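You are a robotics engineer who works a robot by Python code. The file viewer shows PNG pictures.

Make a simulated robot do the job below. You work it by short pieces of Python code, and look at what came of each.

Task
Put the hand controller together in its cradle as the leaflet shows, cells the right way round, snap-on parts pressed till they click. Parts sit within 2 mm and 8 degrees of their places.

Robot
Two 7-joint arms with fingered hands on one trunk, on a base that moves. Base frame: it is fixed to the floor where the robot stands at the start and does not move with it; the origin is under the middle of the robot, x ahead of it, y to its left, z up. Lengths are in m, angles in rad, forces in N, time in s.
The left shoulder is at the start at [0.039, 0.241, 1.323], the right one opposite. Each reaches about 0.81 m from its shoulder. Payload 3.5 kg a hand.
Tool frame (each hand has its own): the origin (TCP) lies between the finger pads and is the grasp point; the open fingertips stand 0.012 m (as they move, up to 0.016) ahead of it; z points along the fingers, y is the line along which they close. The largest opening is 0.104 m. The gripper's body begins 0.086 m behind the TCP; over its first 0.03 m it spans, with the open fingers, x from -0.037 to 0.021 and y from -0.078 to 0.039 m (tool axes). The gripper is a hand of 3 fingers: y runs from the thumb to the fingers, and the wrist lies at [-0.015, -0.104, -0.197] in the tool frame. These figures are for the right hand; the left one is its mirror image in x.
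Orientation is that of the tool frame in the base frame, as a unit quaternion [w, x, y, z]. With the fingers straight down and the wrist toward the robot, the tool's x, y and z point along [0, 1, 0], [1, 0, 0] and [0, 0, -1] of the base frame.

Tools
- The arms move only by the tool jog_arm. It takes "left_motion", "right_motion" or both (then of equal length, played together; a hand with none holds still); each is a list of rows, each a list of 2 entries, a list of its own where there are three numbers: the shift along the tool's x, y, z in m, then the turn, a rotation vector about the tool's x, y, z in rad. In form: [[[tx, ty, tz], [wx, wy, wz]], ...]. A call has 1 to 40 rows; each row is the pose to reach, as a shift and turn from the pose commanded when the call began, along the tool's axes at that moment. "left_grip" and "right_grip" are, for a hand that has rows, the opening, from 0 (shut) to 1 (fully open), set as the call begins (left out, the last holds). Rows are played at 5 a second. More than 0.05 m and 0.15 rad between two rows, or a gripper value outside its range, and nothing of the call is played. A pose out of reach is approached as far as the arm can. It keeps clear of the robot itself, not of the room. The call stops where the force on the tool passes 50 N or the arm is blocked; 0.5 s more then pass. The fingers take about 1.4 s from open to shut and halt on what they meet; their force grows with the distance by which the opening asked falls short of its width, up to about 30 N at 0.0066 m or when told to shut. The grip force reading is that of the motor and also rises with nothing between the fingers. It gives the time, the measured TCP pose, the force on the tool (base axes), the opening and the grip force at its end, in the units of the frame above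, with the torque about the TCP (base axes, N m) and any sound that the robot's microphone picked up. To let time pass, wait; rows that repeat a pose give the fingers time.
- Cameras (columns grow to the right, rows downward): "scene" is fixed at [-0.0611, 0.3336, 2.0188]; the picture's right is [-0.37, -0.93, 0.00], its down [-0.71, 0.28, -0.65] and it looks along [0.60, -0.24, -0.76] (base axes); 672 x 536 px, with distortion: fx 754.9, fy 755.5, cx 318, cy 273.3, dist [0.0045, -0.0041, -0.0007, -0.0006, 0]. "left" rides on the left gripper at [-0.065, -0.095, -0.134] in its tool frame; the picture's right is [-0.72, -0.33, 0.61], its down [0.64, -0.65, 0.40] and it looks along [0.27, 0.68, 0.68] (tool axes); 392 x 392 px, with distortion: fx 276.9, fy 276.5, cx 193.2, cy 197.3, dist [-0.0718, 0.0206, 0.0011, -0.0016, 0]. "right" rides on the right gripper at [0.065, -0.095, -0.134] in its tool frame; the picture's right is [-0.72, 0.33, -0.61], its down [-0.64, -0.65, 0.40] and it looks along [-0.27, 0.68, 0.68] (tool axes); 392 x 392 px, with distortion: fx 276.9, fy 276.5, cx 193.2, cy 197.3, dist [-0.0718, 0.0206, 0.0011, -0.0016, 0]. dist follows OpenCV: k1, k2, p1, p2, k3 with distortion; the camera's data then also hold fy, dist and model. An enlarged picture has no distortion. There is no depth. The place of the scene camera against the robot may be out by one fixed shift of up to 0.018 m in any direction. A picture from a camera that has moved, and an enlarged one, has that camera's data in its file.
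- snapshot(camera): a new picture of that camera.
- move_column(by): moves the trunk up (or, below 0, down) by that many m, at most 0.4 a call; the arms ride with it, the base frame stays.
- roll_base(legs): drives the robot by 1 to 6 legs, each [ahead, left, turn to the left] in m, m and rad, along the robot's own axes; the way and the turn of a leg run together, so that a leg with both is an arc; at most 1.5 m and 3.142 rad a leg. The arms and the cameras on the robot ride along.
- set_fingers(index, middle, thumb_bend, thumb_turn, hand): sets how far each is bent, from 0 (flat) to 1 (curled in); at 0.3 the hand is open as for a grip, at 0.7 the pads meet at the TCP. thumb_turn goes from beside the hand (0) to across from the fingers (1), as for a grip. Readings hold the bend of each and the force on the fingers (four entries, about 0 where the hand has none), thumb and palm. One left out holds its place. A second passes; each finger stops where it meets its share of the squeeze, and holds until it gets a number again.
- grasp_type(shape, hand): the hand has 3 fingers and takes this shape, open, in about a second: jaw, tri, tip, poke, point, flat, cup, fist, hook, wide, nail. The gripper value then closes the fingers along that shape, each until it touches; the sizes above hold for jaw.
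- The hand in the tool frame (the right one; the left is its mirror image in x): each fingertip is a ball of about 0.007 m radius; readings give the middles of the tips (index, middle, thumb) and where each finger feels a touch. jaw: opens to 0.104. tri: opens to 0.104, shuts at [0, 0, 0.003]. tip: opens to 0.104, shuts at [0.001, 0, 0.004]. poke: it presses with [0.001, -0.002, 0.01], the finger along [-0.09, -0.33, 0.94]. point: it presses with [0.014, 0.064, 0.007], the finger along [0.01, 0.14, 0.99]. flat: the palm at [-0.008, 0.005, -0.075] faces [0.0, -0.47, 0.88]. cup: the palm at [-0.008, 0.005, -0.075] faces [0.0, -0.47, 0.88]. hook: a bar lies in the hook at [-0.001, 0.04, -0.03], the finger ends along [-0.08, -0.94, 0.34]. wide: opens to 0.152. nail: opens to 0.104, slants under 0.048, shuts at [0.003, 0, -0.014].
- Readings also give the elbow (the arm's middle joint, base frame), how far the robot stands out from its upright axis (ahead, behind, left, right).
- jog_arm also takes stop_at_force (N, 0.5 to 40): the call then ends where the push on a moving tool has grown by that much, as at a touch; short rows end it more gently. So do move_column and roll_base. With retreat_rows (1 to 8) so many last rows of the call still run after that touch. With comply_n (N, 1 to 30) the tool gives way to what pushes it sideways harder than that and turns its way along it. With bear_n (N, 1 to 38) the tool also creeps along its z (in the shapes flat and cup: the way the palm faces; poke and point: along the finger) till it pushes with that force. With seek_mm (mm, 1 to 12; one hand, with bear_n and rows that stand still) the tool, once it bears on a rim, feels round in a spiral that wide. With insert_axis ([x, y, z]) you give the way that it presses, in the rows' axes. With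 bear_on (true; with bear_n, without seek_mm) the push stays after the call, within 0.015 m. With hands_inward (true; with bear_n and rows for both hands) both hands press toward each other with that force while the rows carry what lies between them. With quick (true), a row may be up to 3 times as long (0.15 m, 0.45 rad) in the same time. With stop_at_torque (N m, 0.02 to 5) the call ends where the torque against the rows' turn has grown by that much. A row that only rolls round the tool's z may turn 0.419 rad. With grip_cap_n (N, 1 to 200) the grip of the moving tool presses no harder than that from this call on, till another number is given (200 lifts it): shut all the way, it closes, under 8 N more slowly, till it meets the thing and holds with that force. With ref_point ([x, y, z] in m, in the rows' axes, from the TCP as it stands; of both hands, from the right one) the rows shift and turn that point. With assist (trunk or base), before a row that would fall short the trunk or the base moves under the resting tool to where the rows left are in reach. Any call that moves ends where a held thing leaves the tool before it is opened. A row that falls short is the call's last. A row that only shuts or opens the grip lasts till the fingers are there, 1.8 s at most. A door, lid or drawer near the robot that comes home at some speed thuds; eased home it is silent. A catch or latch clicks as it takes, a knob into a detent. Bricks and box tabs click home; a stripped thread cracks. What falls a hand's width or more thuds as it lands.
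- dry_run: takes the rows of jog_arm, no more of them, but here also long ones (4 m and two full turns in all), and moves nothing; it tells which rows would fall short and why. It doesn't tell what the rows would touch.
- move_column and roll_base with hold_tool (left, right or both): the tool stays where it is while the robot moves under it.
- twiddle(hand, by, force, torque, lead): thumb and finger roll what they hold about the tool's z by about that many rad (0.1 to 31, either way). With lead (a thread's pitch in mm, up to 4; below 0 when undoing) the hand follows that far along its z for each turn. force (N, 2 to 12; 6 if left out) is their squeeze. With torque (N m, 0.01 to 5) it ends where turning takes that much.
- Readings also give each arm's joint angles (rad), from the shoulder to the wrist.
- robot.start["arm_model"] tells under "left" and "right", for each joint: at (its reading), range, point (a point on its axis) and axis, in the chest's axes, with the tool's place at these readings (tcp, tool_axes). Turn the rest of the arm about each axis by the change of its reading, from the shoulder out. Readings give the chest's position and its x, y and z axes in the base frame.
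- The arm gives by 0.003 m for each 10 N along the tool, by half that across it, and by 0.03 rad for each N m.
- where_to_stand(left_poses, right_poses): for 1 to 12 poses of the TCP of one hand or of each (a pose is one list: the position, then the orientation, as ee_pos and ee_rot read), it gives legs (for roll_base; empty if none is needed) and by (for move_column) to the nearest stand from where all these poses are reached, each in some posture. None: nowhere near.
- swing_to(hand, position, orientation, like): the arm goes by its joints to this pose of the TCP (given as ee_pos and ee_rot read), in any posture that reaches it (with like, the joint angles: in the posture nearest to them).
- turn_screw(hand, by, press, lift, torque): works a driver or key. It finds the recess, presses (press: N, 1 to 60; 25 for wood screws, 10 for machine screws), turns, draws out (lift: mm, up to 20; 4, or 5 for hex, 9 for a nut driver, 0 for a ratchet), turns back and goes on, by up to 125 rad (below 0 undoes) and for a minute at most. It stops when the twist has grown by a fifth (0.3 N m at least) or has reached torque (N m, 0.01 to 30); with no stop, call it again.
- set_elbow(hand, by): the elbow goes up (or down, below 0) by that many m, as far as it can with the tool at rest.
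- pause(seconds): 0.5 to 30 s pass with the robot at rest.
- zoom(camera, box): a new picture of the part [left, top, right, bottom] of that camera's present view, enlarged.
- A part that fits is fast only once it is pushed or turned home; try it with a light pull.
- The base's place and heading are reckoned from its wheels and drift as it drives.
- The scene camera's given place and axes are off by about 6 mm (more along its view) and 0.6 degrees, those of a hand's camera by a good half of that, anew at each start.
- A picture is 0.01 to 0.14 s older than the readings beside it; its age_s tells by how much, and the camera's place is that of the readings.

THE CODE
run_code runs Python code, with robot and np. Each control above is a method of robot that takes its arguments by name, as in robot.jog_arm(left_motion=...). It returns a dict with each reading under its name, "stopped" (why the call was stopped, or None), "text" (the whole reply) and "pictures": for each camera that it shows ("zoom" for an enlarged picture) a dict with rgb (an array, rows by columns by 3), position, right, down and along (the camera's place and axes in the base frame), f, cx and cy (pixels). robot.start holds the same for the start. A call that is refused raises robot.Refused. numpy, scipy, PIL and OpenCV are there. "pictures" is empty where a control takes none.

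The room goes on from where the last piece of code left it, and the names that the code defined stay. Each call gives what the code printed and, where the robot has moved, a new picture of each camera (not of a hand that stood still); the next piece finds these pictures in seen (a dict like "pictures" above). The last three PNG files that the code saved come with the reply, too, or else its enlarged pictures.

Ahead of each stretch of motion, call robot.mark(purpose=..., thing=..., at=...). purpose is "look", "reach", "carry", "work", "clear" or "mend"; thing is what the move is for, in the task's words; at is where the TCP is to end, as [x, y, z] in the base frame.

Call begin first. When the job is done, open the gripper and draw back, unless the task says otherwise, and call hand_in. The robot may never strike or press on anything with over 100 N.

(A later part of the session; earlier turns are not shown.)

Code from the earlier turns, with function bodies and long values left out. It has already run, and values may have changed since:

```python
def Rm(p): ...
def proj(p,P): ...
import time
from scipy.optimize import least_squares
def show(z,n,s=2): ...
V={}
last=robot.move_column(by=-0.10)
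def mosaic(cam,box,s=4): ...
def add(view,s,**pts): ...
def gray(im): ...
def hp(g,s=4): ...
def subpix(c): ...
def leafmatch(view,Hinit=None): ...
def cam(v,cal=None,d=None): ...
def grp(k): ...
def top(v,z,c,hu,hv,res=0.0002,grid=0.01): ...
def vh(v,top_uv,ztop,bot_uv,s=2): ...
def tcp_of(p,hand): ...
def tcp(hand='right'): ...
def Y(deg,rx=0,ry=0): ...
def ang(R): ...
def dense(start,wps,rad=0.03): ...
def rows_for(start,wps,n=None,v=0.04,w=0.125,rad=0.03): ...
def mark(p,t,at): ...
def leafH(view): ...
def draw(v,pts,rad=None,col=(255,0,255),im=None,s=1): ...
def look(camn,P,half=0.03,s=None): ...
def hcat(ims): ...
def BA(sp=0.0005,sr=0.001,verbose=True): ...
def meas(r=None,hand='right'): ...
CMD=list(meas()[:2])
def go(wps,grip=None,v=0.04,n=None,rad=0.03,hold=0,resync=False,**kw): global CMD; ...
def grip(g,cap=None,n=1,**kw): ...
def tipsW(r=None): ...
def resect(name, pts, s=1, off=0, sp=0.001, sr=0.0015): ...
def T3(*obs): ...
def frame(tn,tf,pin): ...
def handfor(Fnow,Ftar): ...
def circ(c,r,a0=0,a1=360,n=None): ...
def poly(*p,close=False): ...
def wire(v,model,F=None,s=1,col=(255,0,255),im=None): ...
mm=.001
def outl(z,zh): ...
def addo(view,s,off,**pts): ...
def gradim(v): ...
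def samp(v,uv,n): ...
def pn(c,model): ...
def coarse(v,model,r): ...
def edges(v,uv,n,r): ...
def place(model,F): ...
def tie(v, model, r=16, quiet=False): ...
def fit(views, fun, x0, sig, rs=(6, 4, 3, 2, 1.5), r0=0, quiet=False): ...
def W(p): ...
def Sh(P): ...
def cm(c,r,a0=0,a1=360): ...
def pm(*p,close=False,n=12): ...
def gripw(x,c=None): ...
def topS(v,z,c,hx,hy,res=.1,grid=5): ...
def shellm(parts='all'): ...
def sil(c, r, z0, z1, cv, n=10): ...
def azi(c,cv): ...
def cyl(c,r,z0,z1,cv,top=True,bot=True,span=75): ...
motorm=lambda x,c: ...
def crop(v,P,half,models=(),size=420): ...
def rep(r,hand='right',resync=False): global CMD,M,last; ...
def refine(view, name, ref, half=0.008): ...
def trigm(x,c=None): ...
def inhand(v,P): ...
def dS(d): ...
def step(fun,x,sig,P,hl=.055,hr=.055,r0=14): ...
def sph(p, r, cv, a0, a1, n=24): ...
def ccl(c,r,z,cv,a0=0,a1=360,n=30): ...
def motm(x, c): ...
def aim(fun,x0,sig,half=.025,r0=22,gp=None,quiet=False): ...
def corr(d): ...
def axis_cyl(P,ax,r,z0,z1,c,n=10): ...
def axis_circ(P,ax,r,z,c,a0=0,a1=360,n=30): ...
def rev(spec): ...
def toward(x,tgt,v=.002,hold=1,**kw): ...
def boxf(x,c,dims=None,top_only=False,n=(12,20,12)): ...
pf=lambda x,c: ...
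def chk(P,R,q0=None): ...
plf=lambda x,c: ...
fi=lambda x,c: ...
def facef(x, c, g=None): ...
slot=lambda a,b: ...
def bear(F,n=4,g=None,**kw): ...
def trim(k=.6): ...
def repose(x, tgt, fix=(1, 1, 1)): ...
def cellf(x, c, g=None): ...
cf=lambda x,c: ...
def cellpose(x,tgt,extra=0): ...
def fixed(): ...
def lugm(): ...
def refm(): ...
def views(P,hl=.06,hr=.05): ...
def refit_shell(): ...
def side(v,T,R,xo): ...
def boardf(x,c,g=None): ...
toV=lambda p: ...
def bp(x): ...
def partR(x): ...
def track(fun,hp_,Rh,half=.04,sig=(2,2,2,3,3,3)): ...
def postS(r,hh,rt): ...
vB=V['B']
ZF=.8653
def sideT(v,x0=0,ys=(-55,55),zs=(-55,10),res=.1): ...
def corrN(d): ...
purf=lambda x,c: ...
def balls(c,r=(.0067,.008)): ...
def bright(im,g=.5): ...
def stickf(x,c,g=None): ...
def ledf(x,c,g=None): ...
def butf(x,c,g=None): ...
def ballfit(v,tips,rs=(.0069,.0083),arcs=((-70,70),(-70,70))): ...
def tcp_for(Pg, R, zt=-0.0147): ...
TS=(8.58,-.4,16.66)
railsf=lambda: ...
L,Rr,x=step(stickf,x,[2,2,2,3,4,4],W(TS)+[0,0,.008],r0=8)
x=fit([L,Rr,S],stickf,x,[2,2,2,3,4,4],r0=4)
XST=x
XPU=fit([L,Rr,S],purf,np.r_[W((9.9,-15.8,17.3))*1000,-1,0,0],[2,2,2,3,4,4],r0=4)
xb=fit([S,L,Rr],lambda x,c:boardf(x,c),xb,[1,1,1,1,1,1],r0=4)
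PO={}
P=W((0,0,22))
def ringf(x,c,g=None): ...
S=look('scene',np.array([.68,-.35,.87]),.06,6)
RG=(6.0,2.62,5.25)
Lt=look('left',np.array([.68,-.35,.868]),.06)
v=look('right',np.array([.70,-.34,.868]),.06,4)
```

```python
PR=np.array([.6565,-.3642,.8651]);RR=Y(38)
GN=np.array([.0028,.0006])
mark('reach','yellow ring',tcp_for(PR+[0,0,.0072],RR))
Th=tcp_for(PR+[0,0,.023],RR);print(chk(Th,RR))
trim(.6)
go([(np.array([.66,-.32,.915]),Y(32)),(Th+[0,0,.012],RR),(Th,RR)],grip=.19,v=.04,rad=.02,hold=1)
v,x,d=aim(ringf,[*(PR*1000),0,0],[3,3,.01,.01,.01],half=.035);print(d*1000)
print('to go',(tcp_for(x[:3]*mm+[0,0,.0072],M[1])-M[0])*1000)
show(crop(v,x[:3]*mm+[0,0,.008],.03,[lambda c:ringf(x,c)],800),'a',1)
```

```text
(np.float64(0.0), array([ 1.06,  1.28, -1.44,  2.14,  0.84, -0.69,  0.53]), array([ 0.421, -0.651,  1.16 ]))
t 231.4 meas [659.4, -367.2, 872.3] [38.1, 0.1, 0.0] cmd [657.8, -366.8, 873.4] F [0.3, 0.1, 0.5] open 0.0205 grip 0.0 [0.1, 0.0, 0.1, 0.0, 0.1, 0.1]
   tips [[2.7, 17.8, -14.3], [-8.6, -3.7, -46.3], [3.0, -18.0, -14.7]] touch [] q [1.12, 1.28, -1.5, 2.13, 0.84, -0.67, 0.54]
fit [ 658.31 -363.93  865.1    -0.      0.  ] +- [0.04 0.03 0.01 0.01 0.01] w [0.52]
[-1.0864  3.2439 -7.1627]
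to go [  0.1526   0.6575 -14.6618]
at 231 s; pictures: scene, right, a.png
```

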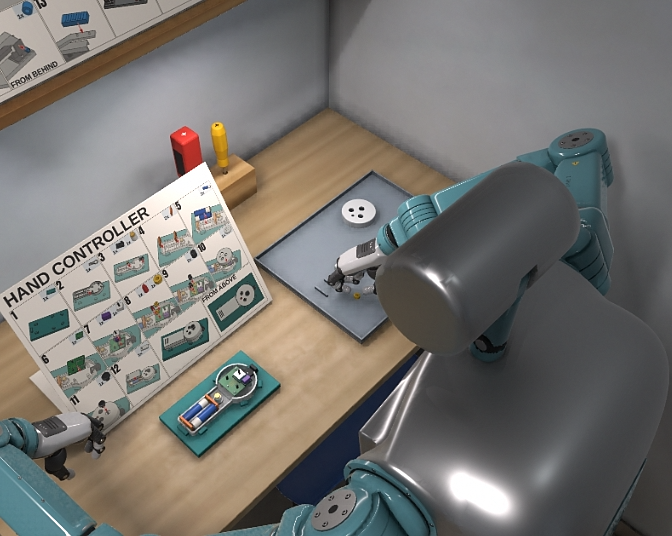

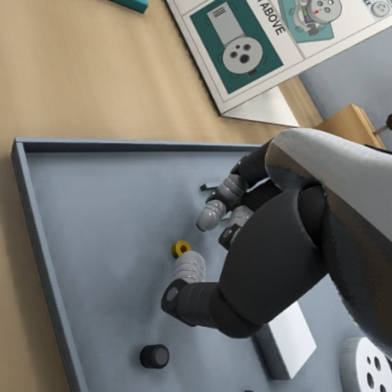

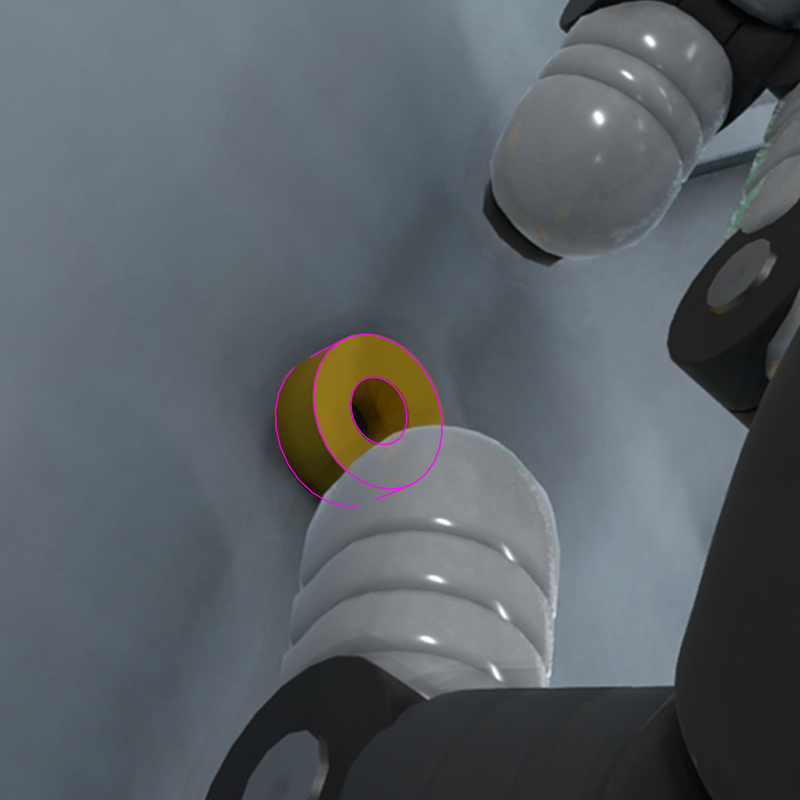

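```python
trim(.8)
go([(np.r_[CMD[0][:2]+[.0004,.0008],.8595],RR)],v=.007)
bear(3,3)
v,x,d=aim(ringf,x,[3,3,.01,.01,.01],half=.035,r0=14);print(d*1000)
print('to go',M[1].T@(tcp_for(x[:3]*mm+[0,0,.0072],M[1])-M[0])*1000)
show(crop(v,x[:3]*mm+[0,0,.005],.025,[lambda c:ringf(x,c)],800),'a',1)
```

```text
t 232.5 meas [657.8, -365.4, 859.3] [38.0, 0.1, 0.0] cmd [659.5, -366.3, 859.5] F [-0.7, -0.7, -0.1] open 0.0205 grip 0.0 [0.0, 0.0, 0.0, 0.0, 0.1, 0.1]
   tips [[2.7, 17.8, -14.3], [-8.6, -3.7, -46.3], [3.0, -18.0, -14.7]] touch [] q [1.09, 1.26, -1.51, 2.11, 0.8, -0.66, 0.56]
t 233.3 meas [658.8, -365.7, 857.6] [38.0, 0.0, -0.0] cmd [659.5, -366.3, 859.5] F [0.0, -0.0, 1.0] open 0.0209 grip 0.1 [1.6, 0.1, 0.0, 0.0, 2.9, 0.0]
   tips [[3.3, 17.7, -13.7], [-8.6, -3.7, -46.3], [3.0, -18.0, -14.7]] touch [[5.6, 16.6, -7.2], None, [2.8, -16.6, -6.5]] q [1.08, 1.25, -1.51, 2.11, 0.79, -0.65, 0.56]
fit [ 657.17 -364.37  865.1    -0.      0.  ] +- [0.04 0.03 0.01 0.01 0.01] w [0.55]
[-1.659   1.3607  7.4997]
to go [-0.7153 -1.0692 -0.0009]
at 233 s; pictures: scene, right, a.png
```

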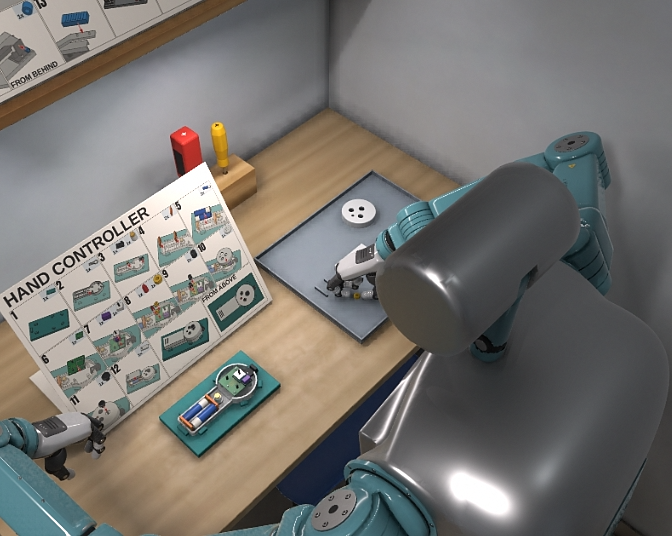

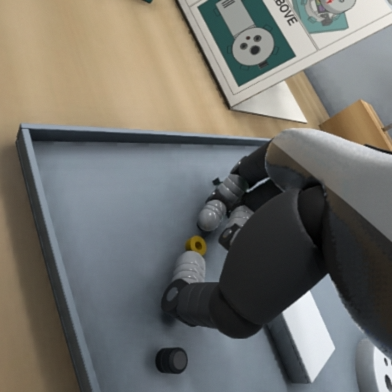

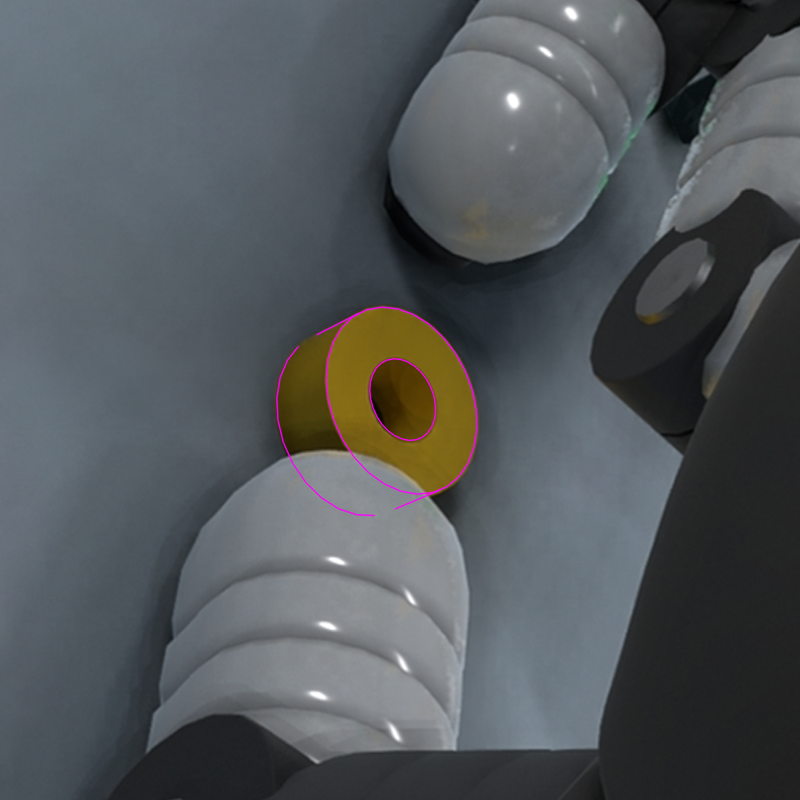

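```python
r=rep(robot.jog_arm(right_motion=[[[-.0015,0,0],[0,0,0]]]*5,right_grip=0.,bear_n=3,grip_cap_n=5));CMD[0]=M[0].copy()
v,x,d=aim(ringf,x,[3,3,.5,3,3],half=.035,r0=14);print(M[1].T@d*1000)
show(crop(v,x[:3]*mm+[0,0,.005],.025,[lambda c:ringf(x,c)],800),'a',1)
```

```text
t 234.8 meas [660.0, -366.7, 857.6] [38.1, -0.2, 0.0] cmd [658.8, -365.7, 856.7] F [0.7, 0.7, 3.0] open 0.008 grip 4.6 [5.5, 0.0, 0.1, 0.1, 2.9, 0.1]
   tips [[2.9, 10.2, -13.8], [-8.6, -3.1, -52.0], [1.2, -13.4, -15.9]] touch [[4.2, 8.2, -9.7], None, [1.7, -7.6, -10.9]] q [1.08, 1.26, -1.51, 2.1, 0.8, -0.64, 0.55]
fit [ 658.7  -365.15  865.2    -0.43   -0.05] +- [0.44 0.09 0.45 1.09 1.08] w [0.37]
[ 2.017  -0.0686 -7.6108]
at 235 s; pictures: scene, right, a.png
```

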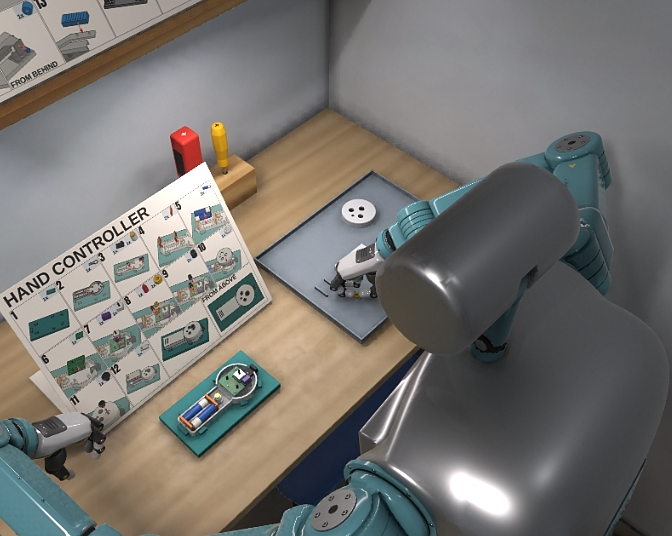

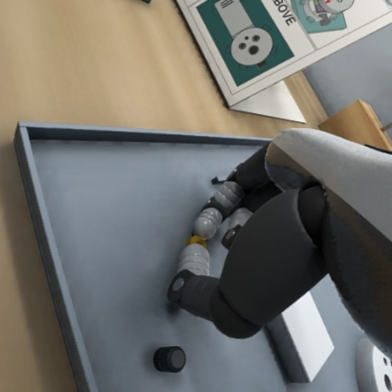

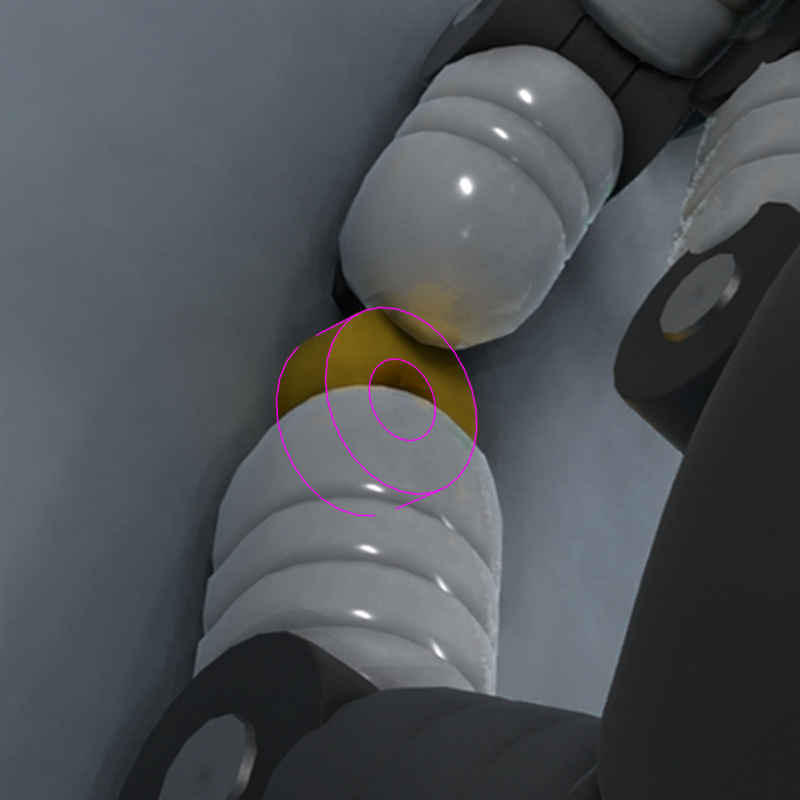

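```python
TN=(PO['N'][0],PO['N'][1],16.65)
offR=np.array([.002,-.0016,-.0072])  # ring bottom middle in the tool frame
RNn=Y(25)
mark('carry','yellow ring',W(TN)+[0,0,.005]-RNn@offR)
go([(CMD[0]+[0,0,.024],RR)],v=.008,rad=.002)
v,x,d=aim(ringf,np.r_[x[:2],x[2]+24,0,0],[3,3,.7,5,5],half=.035,r0=14);print(M[1].T@d*1000)
Lt=look('left',x[:3]*mm,.03);Lt['d']=L['d']
show(hcat([crop(vv,x[:3]*mm+[0,0,.005],.025,[lambda c:ringf(x,c)],700) for vv in (v,Lt)]),'a',1)
```

```text
t 236.4 meas [659.2, -368.2, 880.9] [38.1, -0.1, 0.0] cmd [660.0, -366.7, 881.6] F [-0.5, 1.0, 0.0] open 0.0066 grip 5.3 [3.8, 0.0, 0.0, 0.1, 3.7, 0.0]
   tips [[2.9, 10.2, -13.8], [-9.0, -2.9, -56.8], [2.4, -12.6, -14.8]] touch [[1.8, 3.8, -10.5], None, [1.0, -6.4, -10.3]] q [1.13, 1.29, -1.48, 2.15, 0.87, -0.69, 0.52]
fit [ 659.45 -366.37  889.25   -0.94   -3.46] +- [0.67 0.16 0.65 4.6  2.3 ] w [0.13]
[ 1.2727  1.3763 -8.35  ]
at 236 s; pictures: scene, right, a.png
```

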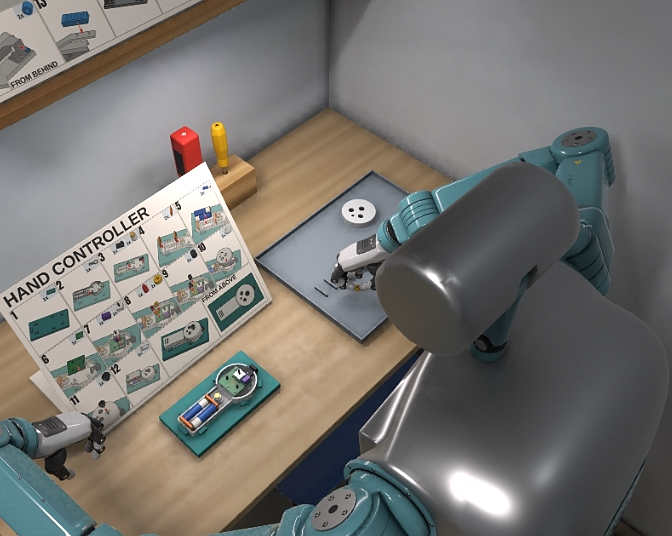

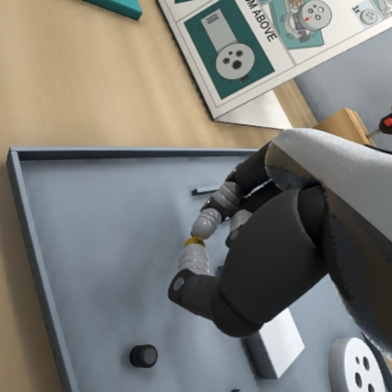

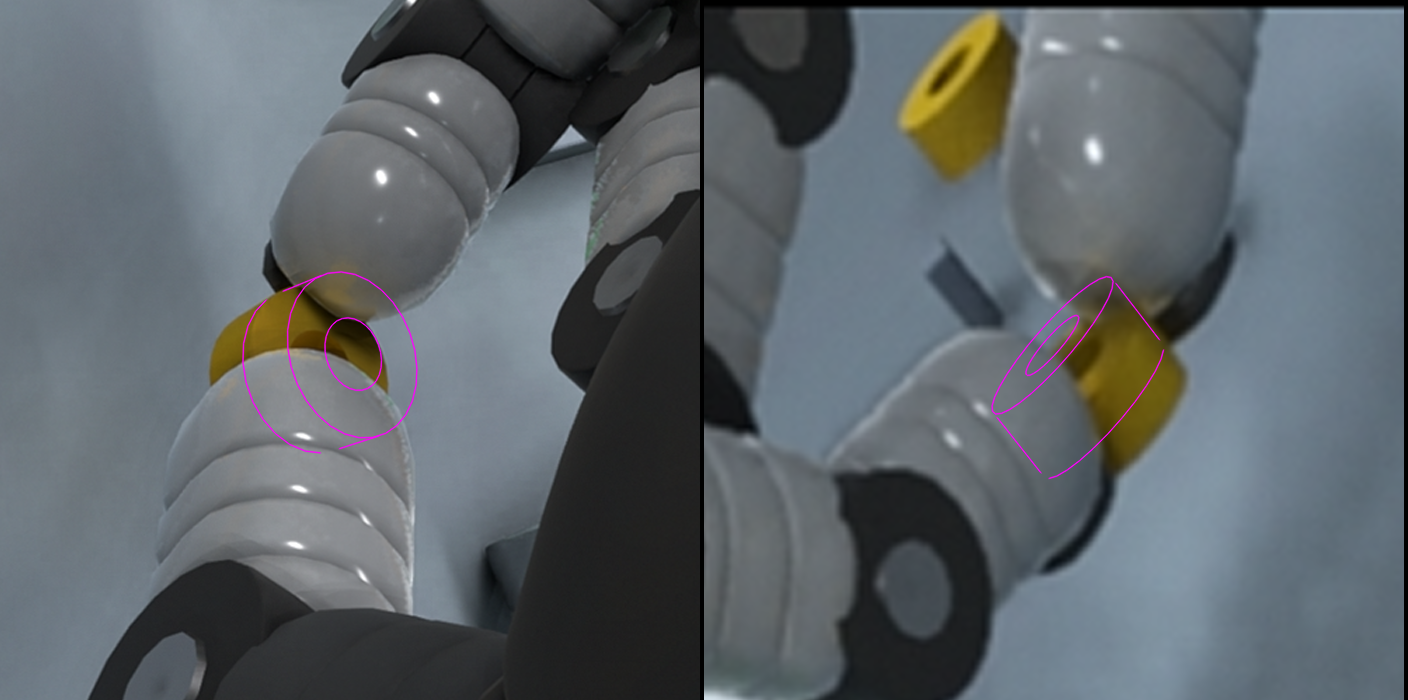

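```python
def ringv(x,c):
    ro,ri,hh=RG
    return rev([('c',ro,hh,180),('c',ri,hh,180),('c',ro,0.1,85),('s',ro,.4,hh-.4)])(x,c)
x1=fit([v],ringv,np.r_[(M[0]+M[1]@[.0025,0,-.0055])*1000,0,0],[2,2,.3,5,5],rs=(8,6,4,3,2));print(M[1].T@(x1[:3]*mm-M[0])*1000)
time.sleep(1.0)
v2=look('right',x[:3]*mm+[0,0,.005],.035,6);T,R=tcp_of(v2,'right');v2['d']=np.r_[M[0]-T,0,0,0]
show(hcat([crop(vv,x[:3]*mm+[0,0,.002],.015,[lambda c:ringv(x1,c)],600) for vv in (v,v2,Lt)]),'a',1)
```

```text
fit [ 658.73 -366.71  886.43   -2.75    2.38] +- [0.3  0.09 0.29 1.3  1.07] w [0.33]
[ 1.4513  0.5924 -5.5371]
at 236 s; pictures: a.png
```

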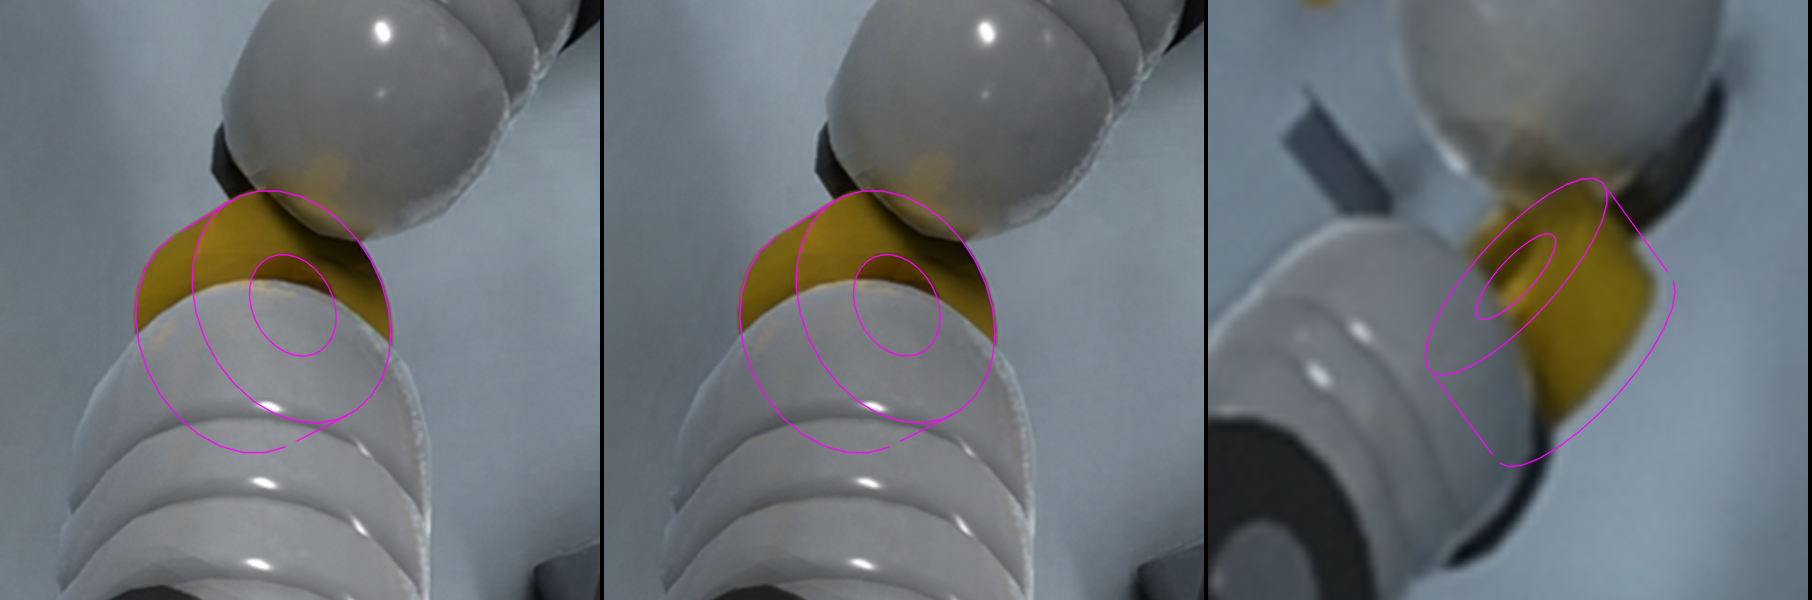

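```python
offR=np.array([.0012,-.001,-.0058])
Tq=W((TN[0],TN[1],32))-RNn@offR
go([(np.array([.66,-.33,.925]),RR),(np.r_[Tq[:2]+[0,-.02],.926],RNn),(np.r_[Tq[:2],.922],RNn),(Tq,RNn)],v=.028,rad=.012,hold=1)
x0=np.r_[(M[0]+M[1]@offR)*1000,0,0]
L,Rr,x=step(ringv,x0,[2,2,2,5,5],W((-9,-8,28)),r0=12)
P=x[:3]*mm
postm=lambda k,r=2.1,hh=8.4,rt=1.2:(lambda c:postS(r,hh,rt)([PO[k][0],PO[k][1],hh],c))
show(hcat([bright(crop(v,P,.022,[lambda c:ringv(x,c),postm('N')],700),.8) for v in (L,Rr)]),'a',1)
```

```text
t 239.8 meas [662.9, -60.3, 900.3] [25.2, -0.2, 0.4] cmd [663.2, -59.4, 899.8] F [-0.1, -0.8, -0.1] open 0.0064 grip 4.8 [3.2, 0.1, 0.0, 0.0, 3.3, 0.1]
   tips [[4.6, 10.0, -14.0], [-9.0, -2.9, -56.8], [4.1, -12.6, -15.3]] touch [[3.7, 3.3, -9.3], None, [1.9, -7.0, -9.4]] q [1.19, 0.24, -1.48, 1.83, 0.5, -1.42, 1.22]
tie right [2. 2.] q 0.45 d [ 1.8  0.3 -0.  -1.1  0.3  1.7] rms 0.62
fit [662.71 -60.55 904.79  -7.08   1.04] +- [0.19 0.11 0.09 1.92 1.  ] w [0.26, 0.06]
  in shell [ -7.68 -11.75  31.19]
at 240 s; pictures: scene, right, a.png
```

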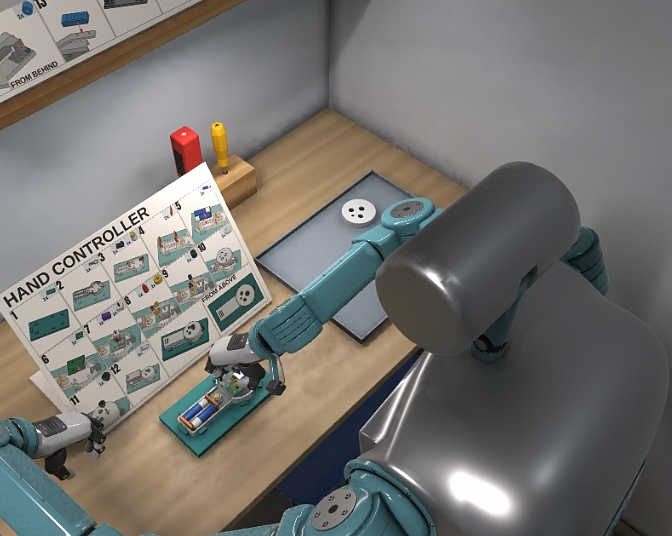

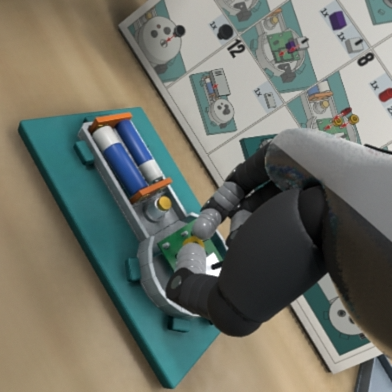

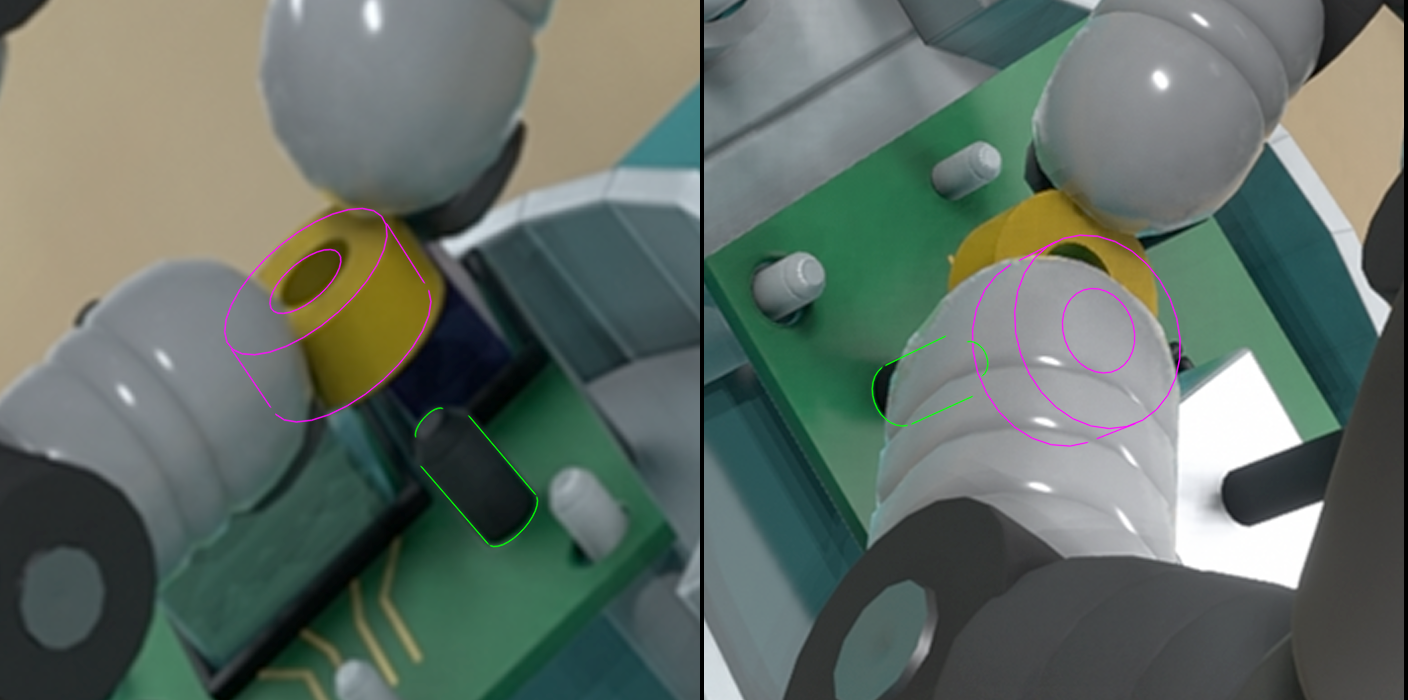

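```python
def tied_tool(Rr):
    T,R=tcp_of(Rr,'right');c0=cam(Rr,d=np.zeros(6));c1=cam(Rr);D=Rm(c1).T@Rm(c0)
    return c1['position']+D@(T-c0['position']),D@R
def caps(Rr):
    T,R=tied_tool(Rr);t=np.array(last['right_fingertips'])+[.0005,.0012,0]
    nail=last['right_shape']=='nail'
    di=np.array([0,.0175,-.0005]) if nail else np.array([0,.0125,-.012]);dt=np.array([0,-.022,-.0035]) if nail else np.array([0,-.010,-.020])
    return [(T+R@t[0],T+R@(t[0]+di),.0072),(T+R@t[2],T+R@(t[2]+dt),.0086)]
def visib(cp,margin=.0005):
    def f(c,X):
        o=np.array(c['position']);w=X-o;dist=np.linalg.norm(w,axis=1);w=w/dist[:,None];vis=np.ones(len(X),bool)
        for a,b,r in cp:
            for s in np.linspace(0,1,8):
                p=a+s*(b-a)-o;t=w@p;dd=np.sqrt(np.maximum((p@p)-t*t,0))
                vis&=~((dd<r+margin)&(t-np.sqrt(np.maximum((r+margin)**2-dd**2,0))<dist))
        return vis
    return f
def fit(views,fun,x0,sig,rs=(6,4,3,2,1.5),r0=0,quiet=False,vis=None):
    x0=np.array(x0,float);x=x0.copy();sig=np.array(sig,float)*np.ones(len(x));cs=[cam(v) for v in views]
    def vm(c):
        ls=fun(x,c)
        if vis is None: return ls
        o=[]
        for l in ls:
            m=vis(c,l);idx=np.flatnonzero(m)
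            for g in np.split(idx,np.flatnonzero(np.diff(idx)>1)+1):
                if len(g)>=3: o.append(l[g])
        return o
    shs=[coarse(v,vm(c),r0)[0] if r0 else 0 for v,c in zip(views,cs)]
    for it,rr in enumerate(rs):
        E=[]
        for v,c,sh in zip(views,cs,shs):
            ls=fun(x,c);uv,n=pn(c,ls);uv=uv+(sh if it==0 else 0);e,w=edges(v,uv,n,rr)
            if vis is not None: w=w*vis(c,np.concatenate(ls))
            E.append((e,n,w/(1+(((e-uv)*n).sum(1)/(rr*.5))**2)))
        f=lambda x:np.concatenate([(x-x0)/sig]+[((proj(c,np.concatenate(fun(x,c)))-e)*n).sum(1)*np.sqrt(w)/1.5 for c,(e,n,w) in zip(cs,E)])
        so=least_squares(f,x,x_scale=sig,diff_step=None);x=so.x
    sd=np.sqrt(np.diag(np.linalg.inv(so.jac.T@so.jac)))
    if not quiet: print('fit',x.round(2),'+-',sd.round(2),'w',[round(float(w.mean()),2) for e,n,w in E])
    return x
def held(fun,off,sig,P,rest=(0,0),r0=10,LR=None):
    L,Rr=LR or views(P,.055,.055);T,R=tied_tool(Rr)
    x=fit([L,Rr],fun,np.r_[(T+R@off)*1000,rest],sig,r0=r0,vis=visib(caps(Rr)))
    o=R.T@(x[:3]*mm-T);print('  in shell',Sh(x[:3]*mm).round(2),'in hand',(o*1000).round(2));return L,Rr,x,o
L,Rr,x,offR=held(ringv,np.array([.003,.0003,-.0055]),[2,2,2,5,5],None,LR=(L,Rr))
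P=x[:3]*mm
show(hcat([bright(crop(v,P,.018,[lambda c:ringv(x,c),postm('N')],700),.8) for v in (L,Rr)]),'a',1)
```

```text
fit [661.46 -57.32 906.08  -4.13   0.68] +- [0.15 0.07 0.07 1.56 0.88] w [0.41, 0.18]
  in shell [-10.93 -12.98  32.48] in hand [ 3.03 -0.85 -6.6 ]
at 240 s; pictures: a.png
```

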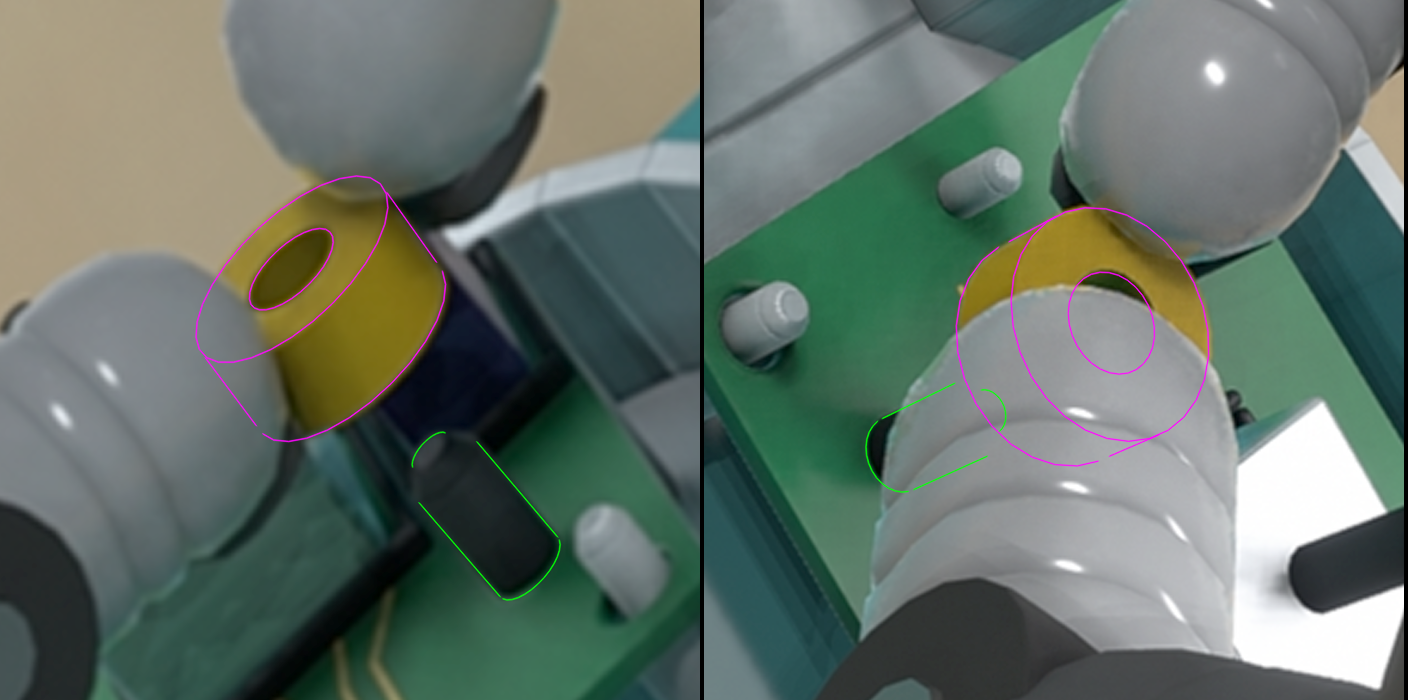

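```python
x=toward(x,(TN[0],TN[1]+.3,25.9),v=.003)
L,Rr,x,offR=held(ringv,offR,[1.5,1.5,1.5,4,4],W((-9,-8,25)),rest=x[3:],r0=6)
P=x[:3]*mm
show(hcat([bright(crop(v,P,.018,[lambda c:ringv(x,c),postm('N')],700),.8) for v in (L,Rr)]),'a',1)
```

```text
t 241.1 meas [662.4, -61.3, 892.5] [25.3, -0.2, 0.4] cmd [663.9, -60.9, 893.2] F [-0.3, -0.5, 0.2] open 0.0064 grip 4.7 [3.2, 0.0, 0.0, 0.0, 3.2, 0.0]
   tips [[4.6, 10.0, -14.0], [-9.0, -2.9, -56.8], [4.1, -12.6, -15.3]] touch [[3.6, 4.0, -9.6], None, [0.8, -6.5, -9.2]] q [1.18, 0.24, -1.49, 1.82, 0.48, -1.4, 1.23]
tie right [-1.  5.] q 0.39 d [ 1.1  0.1  0.8 -1.3  0.1  1.5] rms 0.60
fit [661.06 -58.28 899.04  -3.99   0.91] +- [0.13 0.07 0.07 1.4  0.9 ] w [0.4, 0.19]
  in shell [ -9.97 -13.39  25.44] in hand [ 3.07 -0.85 -6.68]
at 241 s; pictures: scene, right, a.png
```

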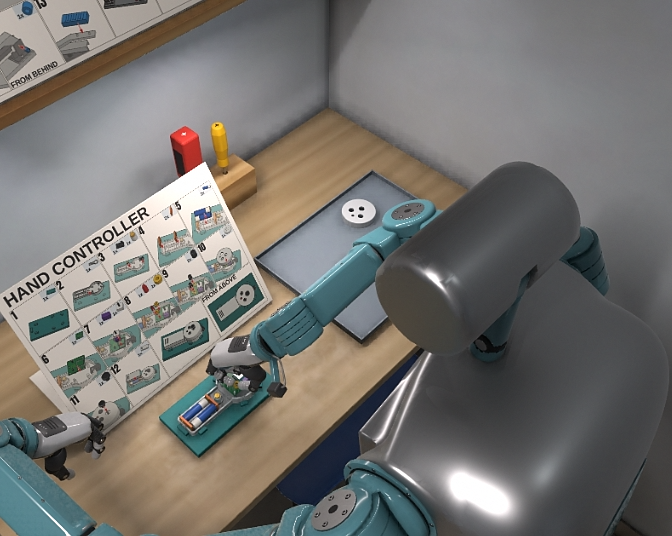

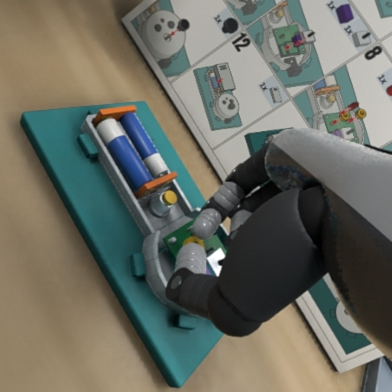

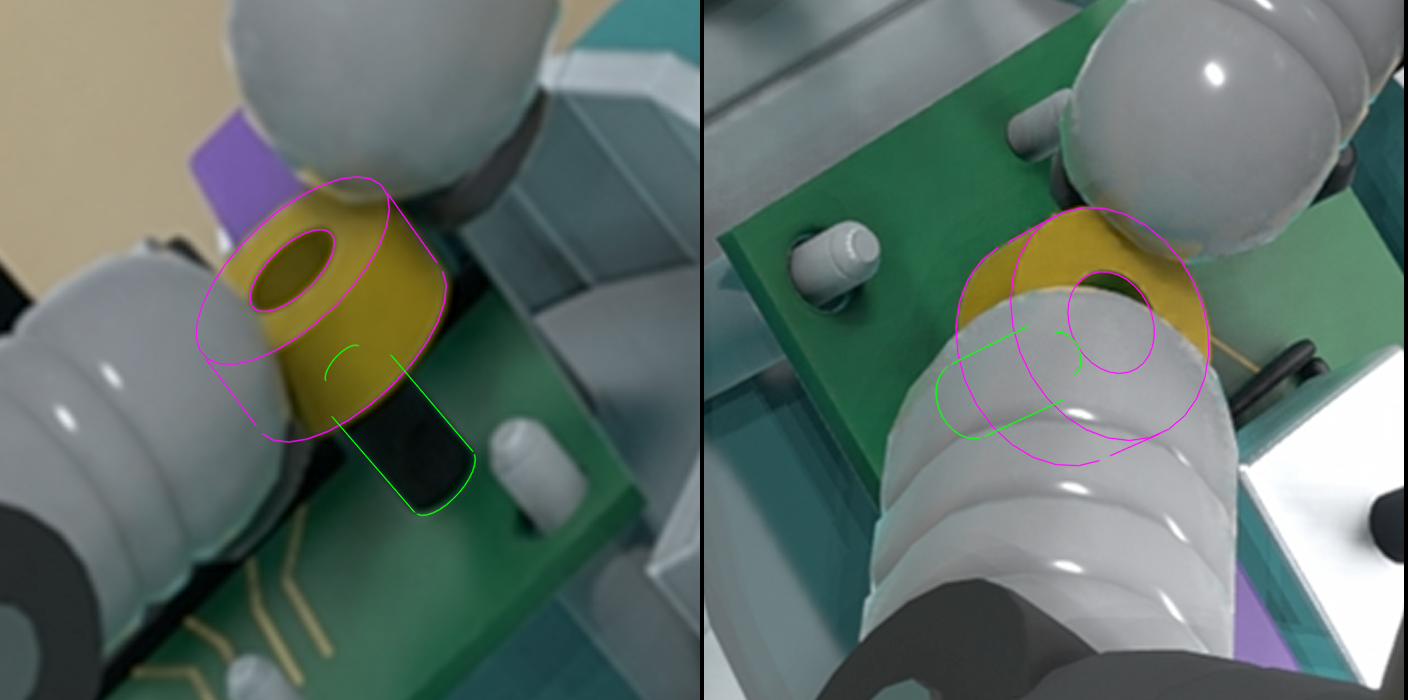

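```python
d=W((TN[0],TN[1]+.1,21.8))-x[:3]*mm
go([(CMD[0]+[d[0],d[1],-.0006],CMD[1]),(CMD[0]+d,CMD[1])],v=.0012,rad=.0005,hold=0)
L,Rr,x,offR=held(ringv,offR,[1.5,1.5,1.5,4,4],W((-9,-8,25)),rest=x[3:],r0=6)
P=x[:3]*mm
show(hcat([bright(crop(v,P,.018,[lambda c:ringv(x,c),postm('N')],700),.8) for v in (L,Rr)]),'a',1)
```

```text
t 242.5 meas [663.7, -62.2, 890.0] [25.2, -0.2, 0.3] cmd [664.7, -61.3, 889.6] F [0.4, -0.5, 0.0] open 0.0062 grip 5.0 [4.3, 0.1, 0.1, 0.1, 4.4, 0.0]
   tips [[4.6, 10.0, -14.0], [-9.0, -2.9, -56.8], [3.2, -12.4, -15.4]] touch [[2.6, 3.2, -8.8], None, [0.1, -7.0, -9.1]] q [1.18, 0.24, -1.49, 1.82, 0.48, -1.4, 1.22]
tie right [4. 3.] q 0.39 d [ 1.4  0.  -0.1 -1.2  0.3  2.1] rms 0.55
fit [661.9  -59.25 896.02  -4.     0.83] +- [0.18 0.07 0.08 1.6  0.96] w [0.36, 0.17]
  in shell [ -8.99 -12.55  22.42] in hand [ 3.16 -1.14 -7.  ]
at 242 s; pictures: scene, right, a.png
```

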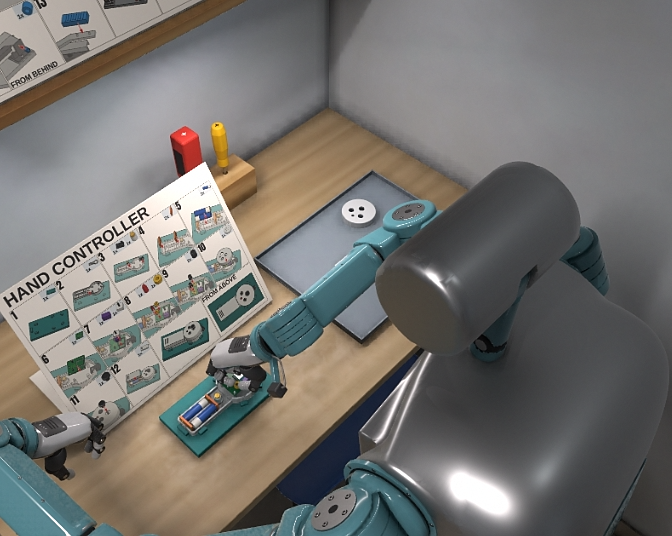

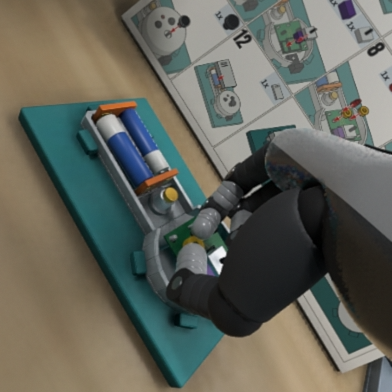

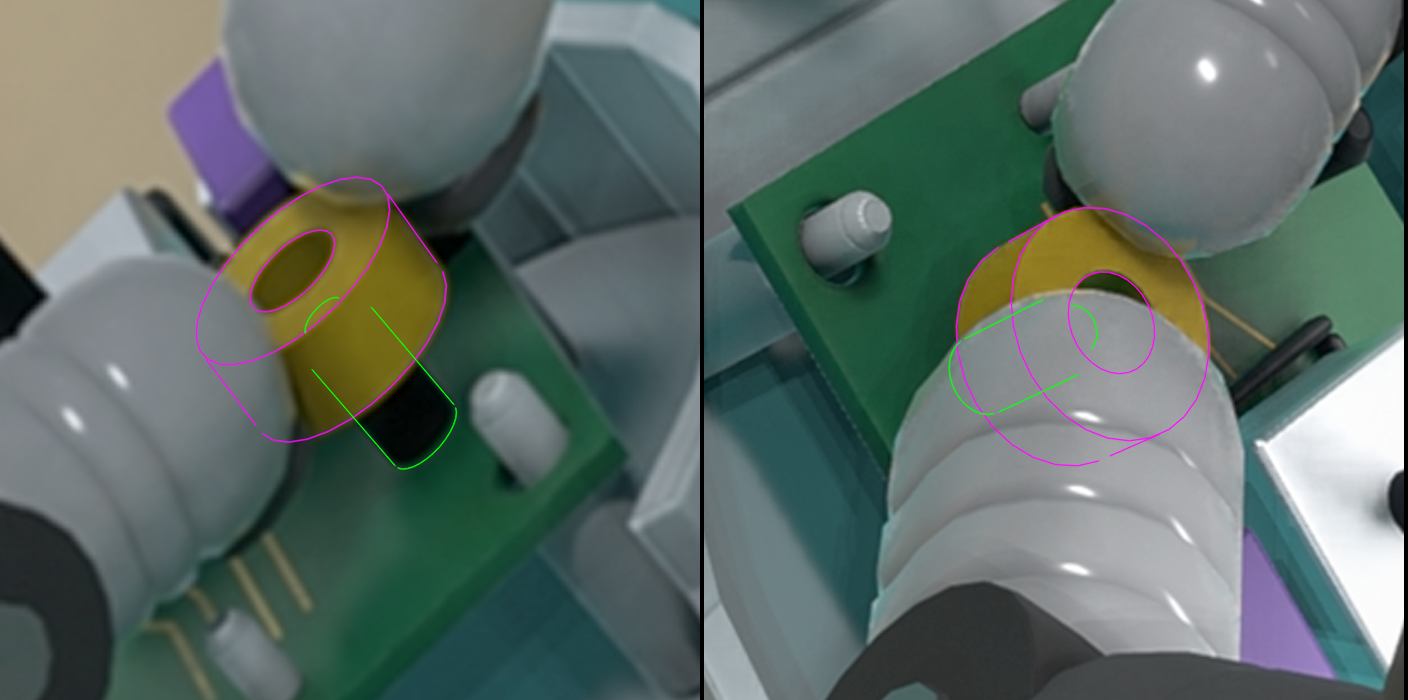

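```python
mark('clear','yellow ring',CMD[0]+[0,0,.03])
go([(CMD[0]+[0,0,-.0003],CMD[1])],grip=.19,n=1,hold=1)
go([(CMD[0]+[0,0,.022],CMD[1]),(CMD[0]+[0,-.015,.036],Y(20))],v=.014,rad=.006)
L,Rr,x=step(ringv,np.r_[W(TN)*1000,0,0],[2,2,2,4,4],W((-9,-8,20)),r0=8)
P=x[:3]*mm
show(hcat([bright(crop(v,P,.022,[lambda c:ringv(x,c),postm('N')],700),.8) for v in (L,Rr)]),'a',1)
```

```text
t 243.8 meas [663.7, -62.2, 890.0] [25.2, -0.2, 0.3] cmd [664.7, -61.3, 889.3] F [0.1, -0.2, 0.2] open 0.019 grip 0.1 [0.0, 0.0, 0.0, 0.0, 0.0, 0.0]
   tips [[3.4, 16.8, -13.2], [-9.4, -3.2, -48.2], [2.0, -18.5, -14.8]] touch [] q [1.18, 0.24, -1.49, 1.82, 0.48, -1.4, 1.22]
t 245.3 meas [664.0, -75.6, 924.7] [19.9, -0.2, 0.4] cmd [664.7, -76.3, 925.3] F [0.3, -0.1, -0.6] open 0.019 grip 0.1 [0.1, 0.1, 0.0, 0.0, 0.1, 0.0]
   tips [[3.4, 16.8, -13.2], [-9.4, -3.2, -48.2], [2.0, -18.5, -14.8]] touch [] q [1.23, 0.26, -1.45, 1.9, 0.53, -1.53, 1.3]
tie right [-3.  3.] q 0.55 d [ 2.3 -0.  -0.5 -2.1 -1.   3.2] rms 0.56
fit [661.62 -58.85 890.34   0.01   0.47] +- [0.07 0.06 0.06 0.71 0.7 ] w [0.71, 0.76]
  in shell [ -9.4  -12.83  16.74]
at 245 s; pictures: scene, right, a.png
```

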